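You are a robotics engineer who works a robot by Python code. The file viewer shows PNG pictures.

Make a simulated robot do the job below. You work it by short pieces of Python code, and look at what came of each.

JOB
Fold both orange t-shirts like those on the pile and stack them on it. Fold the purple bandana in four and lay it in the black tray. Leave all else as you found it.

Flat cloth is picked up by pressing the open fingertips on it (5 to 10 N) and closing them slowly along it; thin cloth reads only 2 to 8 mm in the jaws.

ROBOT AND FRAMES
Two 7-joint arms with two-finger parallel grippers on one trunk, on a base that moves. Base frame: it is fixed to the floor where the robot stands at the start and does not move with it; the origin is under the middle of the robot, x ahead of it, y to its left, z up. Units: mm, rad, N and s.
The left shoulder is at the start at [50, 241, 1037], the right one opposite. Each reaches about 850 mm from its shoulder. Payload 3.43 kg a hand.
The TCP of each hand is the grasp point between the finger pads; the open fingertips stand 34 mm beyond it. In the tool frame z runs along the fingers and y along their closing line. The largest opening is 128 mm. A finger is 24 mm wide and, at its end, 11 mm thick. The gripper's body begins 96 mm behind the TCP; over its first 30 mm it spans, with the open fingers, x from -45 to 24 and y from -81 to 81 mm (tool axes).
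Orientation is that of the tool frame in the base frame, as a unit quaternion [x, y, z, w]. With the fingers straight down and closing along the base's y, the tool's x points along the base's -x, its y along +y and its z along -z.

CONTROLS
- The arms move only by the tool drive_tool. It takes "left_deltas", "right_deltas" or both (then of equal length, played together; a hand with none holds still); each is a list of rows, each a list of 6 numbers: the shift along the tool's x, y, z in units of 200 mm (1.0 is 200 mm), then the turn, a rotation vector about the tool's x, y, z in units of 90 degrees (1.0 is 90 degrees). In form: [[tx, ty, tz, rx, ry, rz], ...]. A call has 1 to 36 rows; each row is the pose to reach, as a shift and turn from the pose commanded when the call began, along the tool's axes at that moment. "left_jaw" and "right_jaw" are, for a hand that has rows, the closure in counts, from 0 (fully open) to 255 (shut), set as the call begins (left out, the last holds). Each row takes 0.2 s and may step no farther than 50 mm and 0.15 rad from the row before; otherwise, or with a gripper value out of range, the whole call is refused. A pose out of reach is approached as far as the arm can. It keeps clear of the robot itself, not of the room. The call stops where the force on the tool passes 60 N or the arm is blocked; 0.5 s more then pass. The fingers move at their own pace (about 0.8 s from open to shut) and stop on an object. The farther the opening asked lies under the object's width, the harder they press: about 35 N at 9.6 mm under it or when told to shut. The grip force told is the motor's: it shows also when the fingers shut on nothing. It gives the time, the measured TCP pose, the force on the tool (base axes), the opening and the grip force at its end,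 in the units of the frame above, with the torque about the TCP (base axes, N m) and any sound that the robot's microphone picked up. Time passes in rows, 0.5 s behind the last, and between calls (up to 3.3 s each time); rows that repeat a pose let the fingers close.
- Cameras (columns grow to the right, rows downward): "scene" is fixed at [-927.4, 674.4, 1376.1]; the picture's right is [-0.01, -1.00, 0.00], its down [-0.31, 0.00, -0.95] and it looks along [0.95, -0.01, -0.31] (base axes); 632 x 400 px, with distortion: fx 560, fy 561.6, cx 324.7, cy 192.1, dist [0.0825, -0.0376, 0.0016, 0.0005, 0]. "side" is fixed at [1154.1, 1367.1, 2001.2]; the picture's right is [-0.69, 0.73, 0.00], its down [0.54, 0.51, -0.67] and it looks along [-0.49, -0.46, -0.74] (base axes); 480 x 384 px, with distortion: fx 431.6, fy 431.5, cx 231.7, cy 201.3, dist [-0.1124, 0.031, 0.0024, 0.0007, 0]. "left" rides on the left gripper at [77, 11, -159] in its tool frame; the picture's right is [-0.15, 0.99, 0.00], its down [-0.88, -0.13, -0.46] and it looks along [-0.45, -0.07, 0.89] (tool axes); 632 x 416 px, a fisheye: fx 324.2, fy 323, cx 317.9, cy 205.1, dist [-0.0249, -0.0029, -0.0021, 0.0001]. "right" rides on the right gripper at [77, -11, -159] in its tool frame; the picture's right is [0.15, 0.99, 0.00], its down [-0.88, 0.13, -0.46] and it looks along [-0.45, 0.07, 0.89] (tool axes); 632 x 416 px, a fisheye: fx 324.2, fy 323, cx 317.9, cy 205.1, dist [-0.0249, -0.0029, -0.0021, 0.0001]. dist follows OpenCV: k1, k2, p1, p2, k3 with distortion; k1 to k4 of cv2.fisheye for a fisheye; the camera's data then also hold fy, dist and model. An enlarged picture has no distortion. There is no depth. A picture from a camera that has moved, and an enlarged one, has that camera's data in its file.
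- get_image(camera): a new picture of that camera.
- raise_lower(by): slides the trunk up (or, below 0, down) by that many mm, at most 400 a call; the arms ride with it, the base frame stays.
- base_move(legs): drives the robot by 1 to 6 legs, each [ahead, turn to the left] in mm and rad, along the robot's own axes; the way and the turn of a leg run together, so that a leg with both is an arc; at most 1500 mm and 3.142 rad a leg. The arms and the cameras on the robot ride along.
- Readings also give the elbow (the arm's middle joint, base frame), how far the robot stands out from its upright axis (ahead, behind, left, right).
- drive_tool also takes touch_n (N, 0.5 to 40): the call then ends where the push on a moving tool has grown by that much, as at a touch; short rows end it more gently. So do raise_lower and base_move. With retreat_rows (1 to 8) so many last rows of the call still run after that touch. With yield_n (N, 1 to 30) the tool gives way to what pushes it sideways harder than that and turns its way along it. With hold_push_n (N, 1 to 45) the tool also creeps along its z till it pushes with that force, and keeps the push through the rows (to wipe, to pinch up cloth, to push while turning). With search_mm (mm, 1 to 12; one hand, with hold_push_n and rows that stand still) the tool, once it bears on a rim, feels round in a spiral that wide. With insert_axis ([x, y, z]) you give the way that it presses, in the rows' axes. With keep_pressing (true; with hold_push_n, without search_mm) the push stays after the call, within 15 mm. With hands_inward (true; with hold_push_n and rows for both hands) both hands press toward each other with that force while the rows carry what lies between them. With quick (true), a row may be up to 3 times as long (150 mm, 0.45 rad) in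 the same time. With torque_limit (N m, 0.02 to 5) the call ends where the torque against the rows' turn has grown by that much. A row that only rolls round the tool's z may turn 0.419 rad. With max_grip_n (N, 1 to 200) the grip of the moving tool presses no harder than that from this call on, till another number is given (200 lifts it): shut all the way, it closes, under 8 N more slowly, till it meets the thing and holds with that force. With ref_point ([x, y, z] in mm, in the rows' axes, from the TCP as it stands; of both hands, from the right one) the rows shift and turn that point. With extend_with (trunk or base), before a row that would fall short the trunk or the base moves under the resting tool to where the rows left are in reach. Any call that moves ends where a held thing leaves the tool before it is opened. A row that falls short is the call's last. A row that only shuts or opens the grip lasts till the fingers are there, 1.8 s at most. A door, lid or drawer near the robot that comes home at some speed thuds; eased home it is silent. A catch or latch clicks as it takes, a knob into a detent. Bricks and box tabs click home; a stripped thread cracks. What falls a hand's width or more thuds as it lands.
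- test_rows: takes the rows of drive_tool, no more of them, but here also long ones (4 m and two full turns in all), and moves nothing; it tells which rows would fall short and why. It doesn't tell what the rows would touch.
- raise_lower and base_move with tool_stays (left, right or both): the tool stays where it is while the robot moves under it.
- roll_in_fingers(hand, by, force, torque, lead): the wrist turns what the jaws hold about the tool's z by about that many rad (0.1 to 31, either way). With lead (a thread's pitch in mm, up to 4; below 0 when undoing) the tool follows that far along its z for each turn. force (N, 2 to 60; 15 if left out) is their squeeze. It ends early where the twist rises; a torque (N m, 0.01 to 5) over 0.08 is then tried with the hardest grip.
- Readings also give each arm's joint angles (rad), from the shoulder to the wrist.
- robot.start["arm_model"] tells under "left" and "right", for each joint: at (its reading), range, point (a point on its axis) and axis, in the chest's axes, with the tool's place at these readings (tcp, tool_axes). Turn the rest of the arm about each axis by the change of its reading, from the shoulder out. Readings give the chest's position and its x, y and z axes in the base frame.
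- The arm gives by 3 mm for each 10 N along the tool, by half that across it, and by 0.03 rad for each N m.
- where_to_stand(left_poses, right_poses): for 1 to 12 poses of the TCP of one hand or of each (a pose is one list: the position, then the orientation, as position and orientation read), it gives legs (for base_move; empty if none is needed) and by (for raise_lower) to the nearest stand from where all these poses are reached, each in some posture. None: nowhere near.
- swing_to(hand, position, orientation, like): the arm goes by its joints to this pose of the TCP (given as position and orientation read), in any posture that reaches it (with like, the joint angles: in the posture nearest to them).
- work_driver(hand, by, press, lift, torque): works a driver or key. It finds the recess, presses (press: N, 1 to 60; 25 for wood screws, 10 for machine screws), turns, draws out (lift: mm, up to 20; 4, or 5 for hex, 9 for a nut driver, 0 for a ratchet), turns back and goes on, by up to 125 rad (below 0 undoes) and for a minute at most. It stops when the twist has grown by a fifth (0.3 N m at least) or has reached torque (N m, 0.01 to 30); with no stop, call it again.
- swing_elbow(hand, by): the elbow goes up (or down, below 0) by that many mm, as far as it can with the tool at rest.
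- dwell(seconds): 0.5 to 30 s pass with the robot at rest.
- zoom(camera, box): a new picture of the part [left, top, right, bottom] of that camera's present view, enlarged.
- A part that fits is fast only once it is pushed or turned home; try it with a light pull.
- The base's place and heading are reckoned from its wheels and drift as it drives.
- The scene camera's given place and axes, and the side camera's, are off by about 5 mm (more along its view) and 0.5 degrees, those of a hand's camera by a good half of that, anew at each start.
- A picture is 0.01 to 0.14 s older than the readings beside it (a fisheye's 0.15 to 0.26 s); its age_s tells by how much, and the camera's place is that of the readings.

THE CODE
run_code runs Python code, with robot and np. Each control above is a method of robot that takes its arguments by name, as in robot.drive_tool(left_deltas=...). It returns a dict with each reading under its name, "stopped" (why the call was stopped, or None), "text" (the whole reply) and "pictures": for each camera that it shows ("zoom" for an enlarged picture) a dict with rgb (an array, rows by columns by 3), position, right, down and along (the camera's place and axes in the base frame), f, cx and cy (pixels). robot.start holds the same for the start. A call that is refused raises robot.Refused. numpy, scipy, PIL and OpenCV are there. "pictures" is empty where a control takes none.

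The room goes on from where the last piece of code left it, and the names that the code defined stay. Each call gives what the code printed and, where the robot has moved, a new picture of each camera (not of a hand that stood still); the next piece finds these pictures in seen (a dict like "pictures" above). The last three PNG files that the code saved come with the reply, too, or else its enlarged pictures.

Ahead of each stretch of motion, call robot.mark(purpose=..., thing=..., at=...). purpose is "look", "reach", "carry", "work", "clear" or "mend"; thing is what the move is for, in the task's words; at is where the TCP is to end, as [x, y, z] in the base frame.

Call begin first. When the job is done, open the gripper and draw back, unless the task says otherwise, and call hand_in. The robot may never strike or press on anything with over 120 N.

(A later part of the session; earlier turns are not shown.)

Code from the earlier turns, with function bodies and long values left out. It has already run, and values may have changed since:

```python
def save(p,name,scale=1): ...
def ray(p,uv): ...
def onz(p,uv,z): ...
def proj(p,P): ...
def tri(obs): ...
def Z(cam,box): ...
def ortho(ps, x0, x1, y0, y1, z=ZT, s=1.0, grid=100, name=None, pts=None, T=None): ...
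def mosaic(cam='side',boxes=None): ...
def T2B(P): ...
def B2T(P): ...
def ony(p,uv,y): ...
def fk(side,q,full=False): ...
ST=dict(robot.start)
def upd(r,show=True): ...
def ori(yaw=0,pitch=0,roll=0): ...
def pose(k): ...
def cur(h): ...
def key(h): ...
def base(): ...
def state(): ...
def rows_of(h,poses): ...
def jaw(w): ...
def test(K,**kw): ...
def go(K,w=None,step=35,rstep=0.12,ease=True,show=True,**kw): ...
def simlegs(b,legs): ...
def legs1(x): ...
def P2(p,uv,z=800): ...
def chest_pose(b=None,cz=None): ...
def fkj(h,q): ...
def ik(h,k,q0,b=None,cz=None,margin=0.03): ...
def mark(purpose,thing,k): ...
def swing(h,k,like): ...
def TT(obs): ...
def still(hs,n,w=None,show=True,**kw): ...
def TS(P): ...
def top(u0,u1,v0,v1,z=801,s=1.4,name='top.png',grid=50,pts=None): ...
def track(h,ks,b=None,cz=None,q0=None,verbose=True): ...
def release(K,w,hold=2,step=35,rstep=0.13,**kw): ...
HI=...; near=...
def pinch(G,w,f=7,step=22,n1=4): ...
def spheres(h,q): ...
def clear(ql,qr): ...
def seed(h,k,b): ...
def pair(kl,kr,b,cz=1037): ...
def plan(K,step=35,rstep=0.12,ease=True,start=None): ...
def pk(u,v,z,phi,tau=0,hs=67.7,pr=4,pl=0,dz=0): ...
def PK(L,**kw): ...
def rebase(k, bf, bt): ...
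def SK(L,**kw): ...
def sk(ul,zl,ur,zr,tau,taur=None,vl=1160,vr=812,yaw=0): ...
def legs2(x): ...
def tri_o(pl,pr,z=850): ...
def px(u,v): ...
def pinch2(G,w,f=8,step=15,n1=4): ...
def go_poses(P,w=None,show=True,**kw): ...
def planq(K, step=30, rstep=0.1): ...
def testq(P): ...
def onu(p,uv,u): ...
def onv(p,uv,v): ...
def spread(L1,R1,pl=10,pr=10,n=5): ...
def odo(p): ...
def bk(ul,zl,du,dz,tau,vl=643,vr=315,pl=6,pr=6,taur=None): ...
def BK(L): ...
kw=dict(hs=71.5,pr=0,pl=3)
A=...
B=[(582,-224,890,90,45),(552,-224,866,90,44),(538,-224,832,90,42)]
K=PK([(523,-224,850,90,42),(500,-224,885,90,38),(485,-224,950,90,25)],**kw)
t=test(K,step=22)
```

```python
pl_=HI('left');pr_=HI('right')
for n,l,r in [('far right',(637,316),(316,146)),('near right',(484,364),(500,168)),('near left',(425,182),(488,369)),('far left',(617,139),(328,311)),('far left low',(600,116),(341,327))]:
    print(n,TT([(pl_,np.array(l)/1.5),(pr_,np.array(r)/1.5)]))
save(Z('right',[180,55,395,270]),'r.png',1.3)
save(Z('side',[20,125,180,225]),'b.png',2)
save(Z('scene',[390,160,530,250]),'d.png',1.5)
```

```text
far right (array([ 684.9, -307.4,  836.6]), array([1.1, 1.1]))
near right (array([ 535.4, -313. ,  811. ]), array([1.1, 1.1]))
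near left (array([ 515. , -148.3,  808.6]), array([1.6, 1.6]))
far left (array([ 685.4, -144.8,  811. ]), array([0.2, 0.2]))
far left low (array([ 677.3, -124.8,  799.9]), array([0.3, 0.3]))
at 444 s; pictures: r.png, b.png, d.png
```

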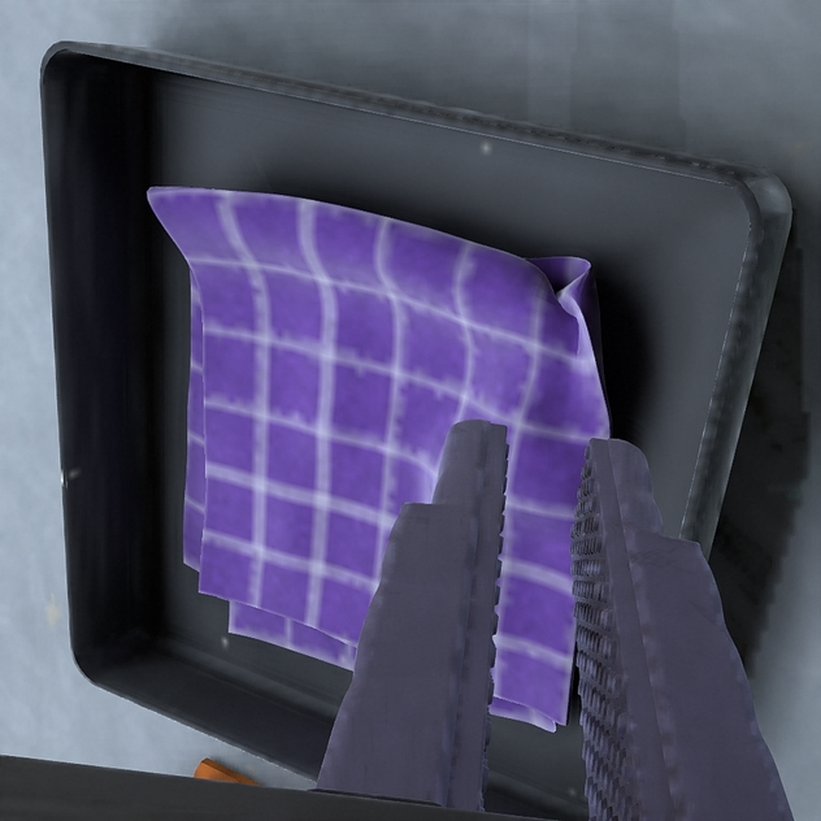

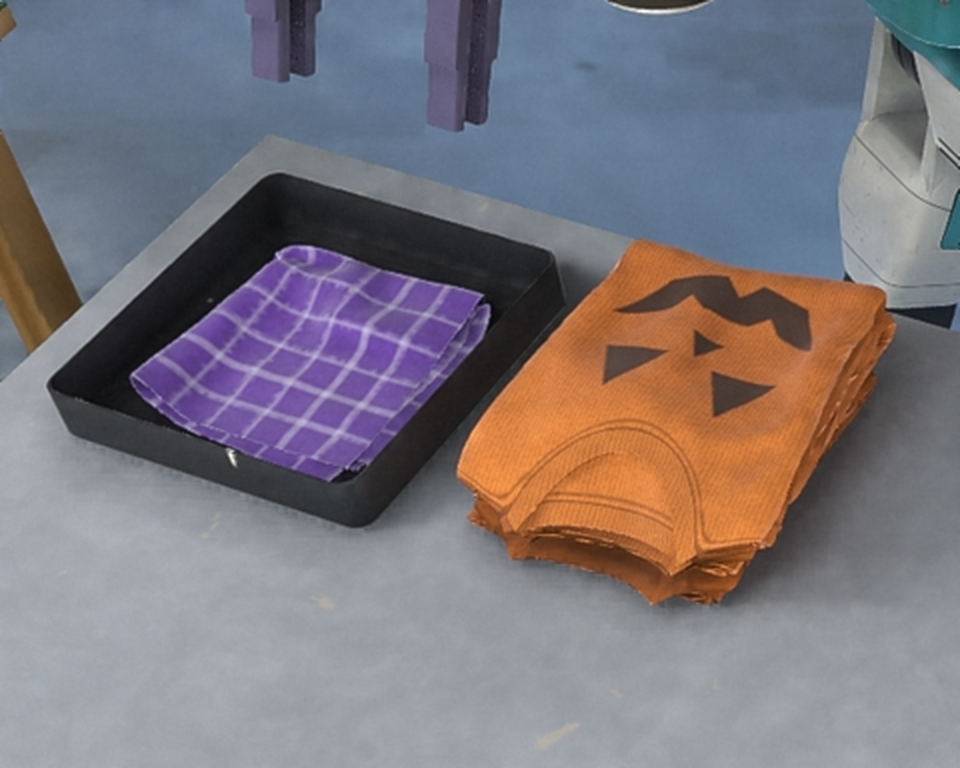

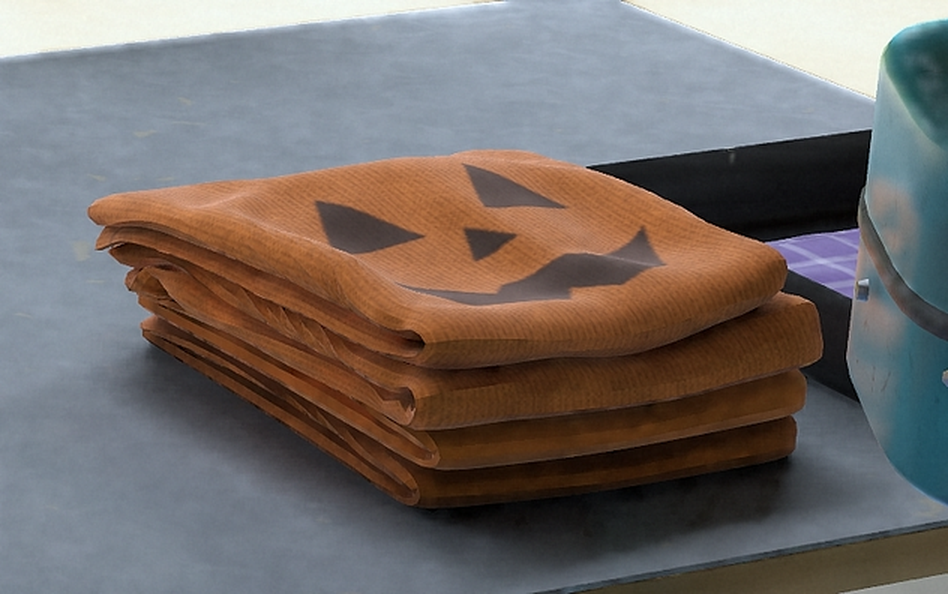

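```python
def bright(p,g=0.6): return (255*(np.asarray(p['rgb'])/255.)**g)
zs=Z('side',[34,146,94,196]);save(bright(zs),'b.png',2)
zr=Z('right',[200,80,345,170]);save(bright(zr),'r.png',1.5)
zl=Z('left',[340,150,440,240]);save(bright(zl),'l.png',1.3)
```

```text
at 444 s; pictures: b.png, r.png, l.png
```

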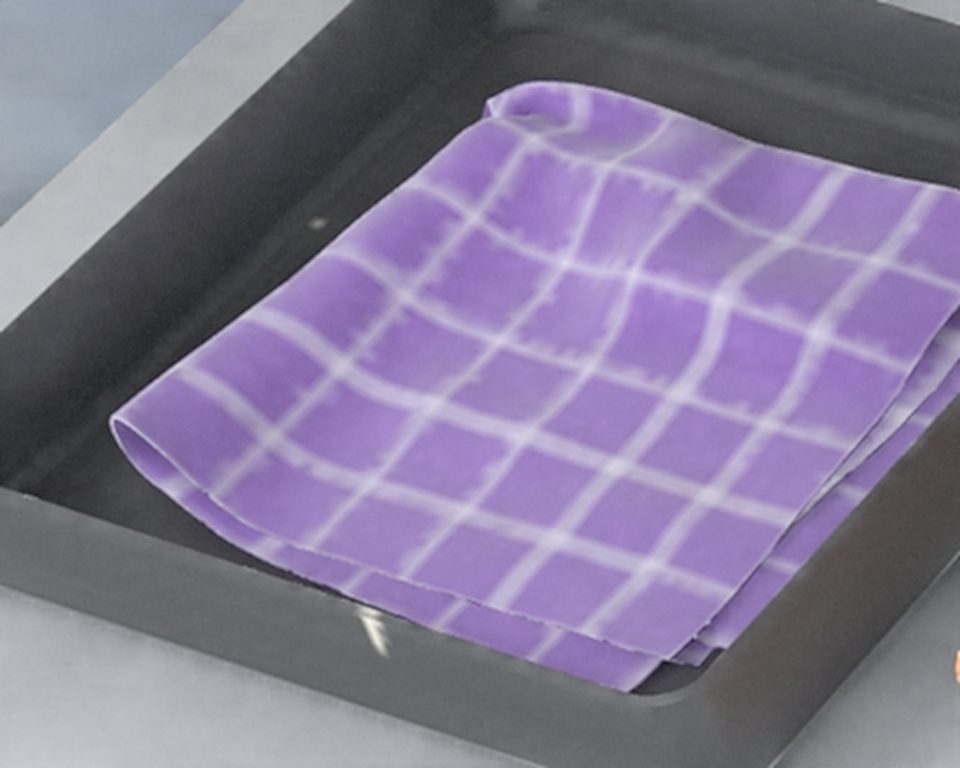

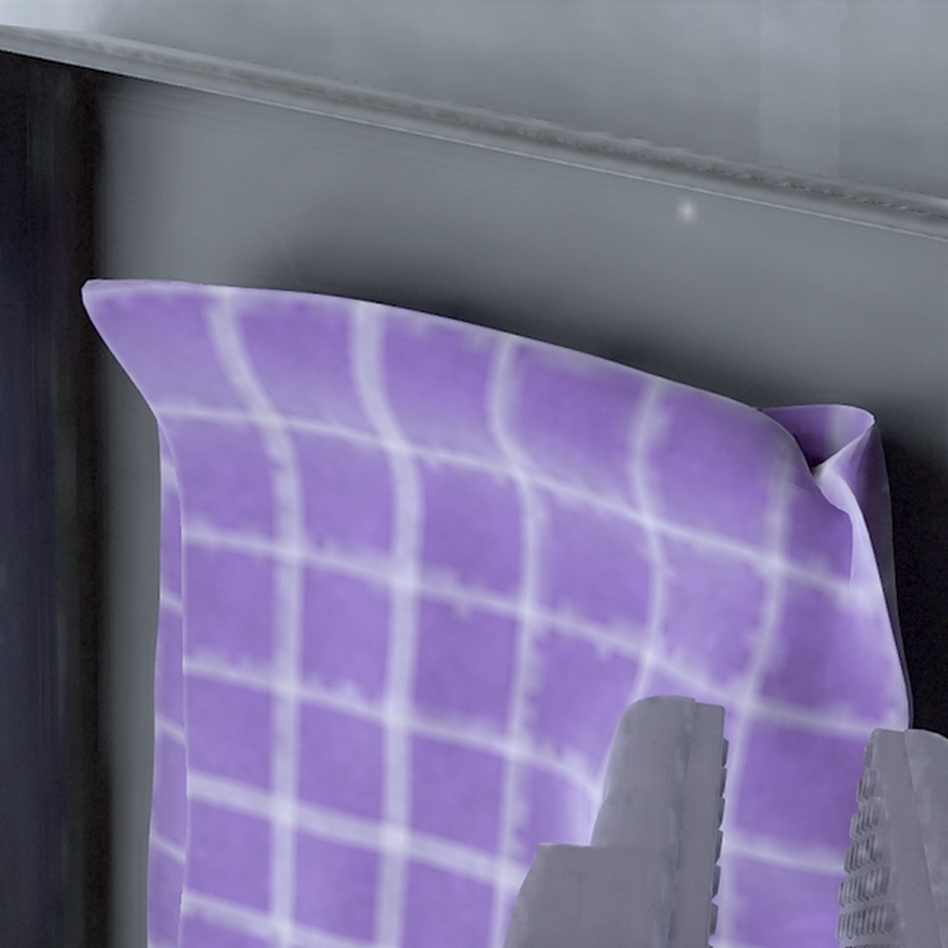

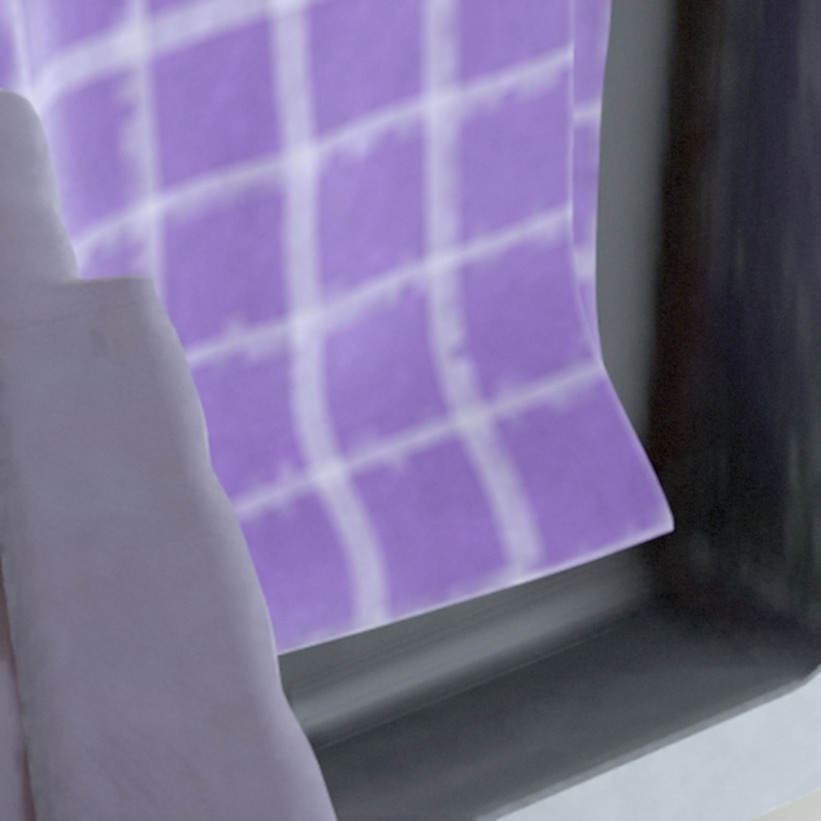

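```python
K={'left':[(385,-125,990,-105,0,3)],'right':[(320,-310,990,75,0,-3)]}
print(pair(K['left'][0],K['right'][0],base(),1185)[:3])
t=test(K,step=28)
if 'every row' in t['text']:
    mark('clear','purple bandana',K['right'][-1]);go(K,w=128,step=28)
    save(Z('side',[20,125,180,225]),'b.png',2)
    print(ST['text'][-400:])
```

```text
(0.0, 0.0, array([80., 93.]))
8 rows: every row is in reach
t 446.0 stopped None base [108.4  66.5 -31.6] chest z 1187.2
  left [ 384.8 -124.9  990.3 -105.2    0.1    2.8] F [-0.4, 1.6, -0.2] w 127.8 g 0.2 q [1.634, 0.164, -1.391, 1.909, 1.649, -1.751, 0.471]
  right [ 320.  -309.8  990.3   74.7    0.    -3.1] F [0.4, 0.6, 0.0] w 128.1 g 0.0 q [1.847, 0.97, -1.625, 2.164, 1.754, -1.593, -0.66]
0.0, -419.0, 1238.0]
left joints allow a turn about the tool's z of: [3.491, -3.142]
right joints allow a turn about the tool's z of: [3.665, -2.269]
trunk travel left (down, up): [-358.0, 43.0]
robot x, y, heading: [77.4, 100.9, -0.185]
stands out: [460.0, 280.0, 330.0, 540.0]
chest position: [78.4, 101.2, 1187.2]
chest axes: [[0.9829, -0.1842, 0.0001], [0.1842, 0.9829, 0.0], [-0.0001, 0.0, 1.0]]
at 446 s; pictures: scene, right, left, side, b.png
```

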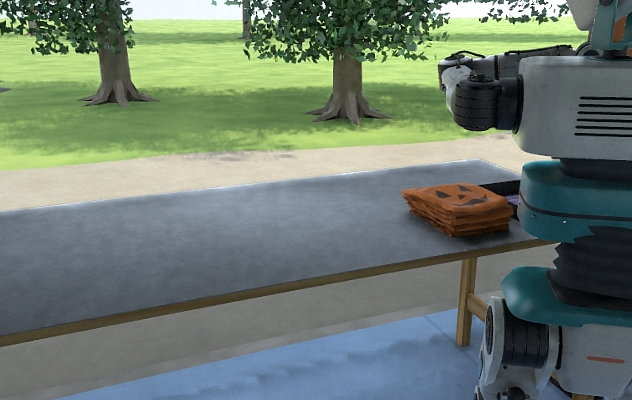

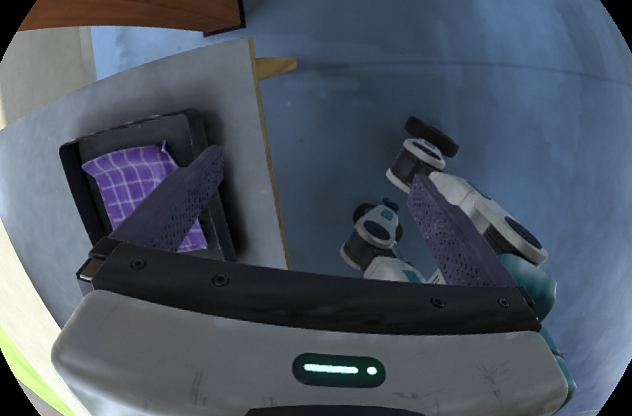

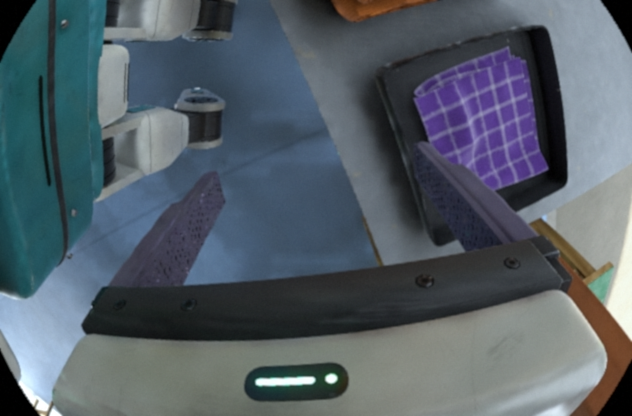

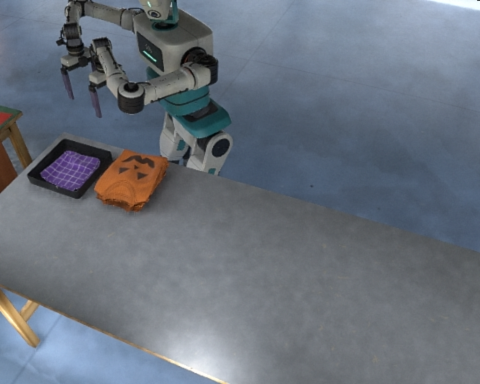

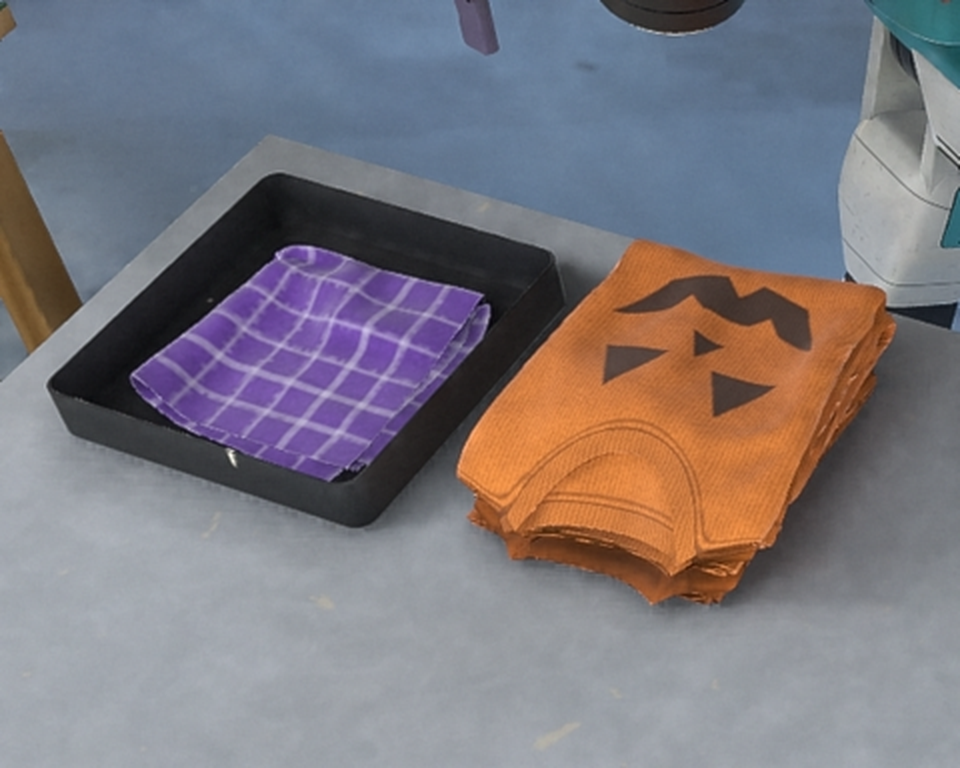

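Request:
hand_in()

```text
Handed in.
```

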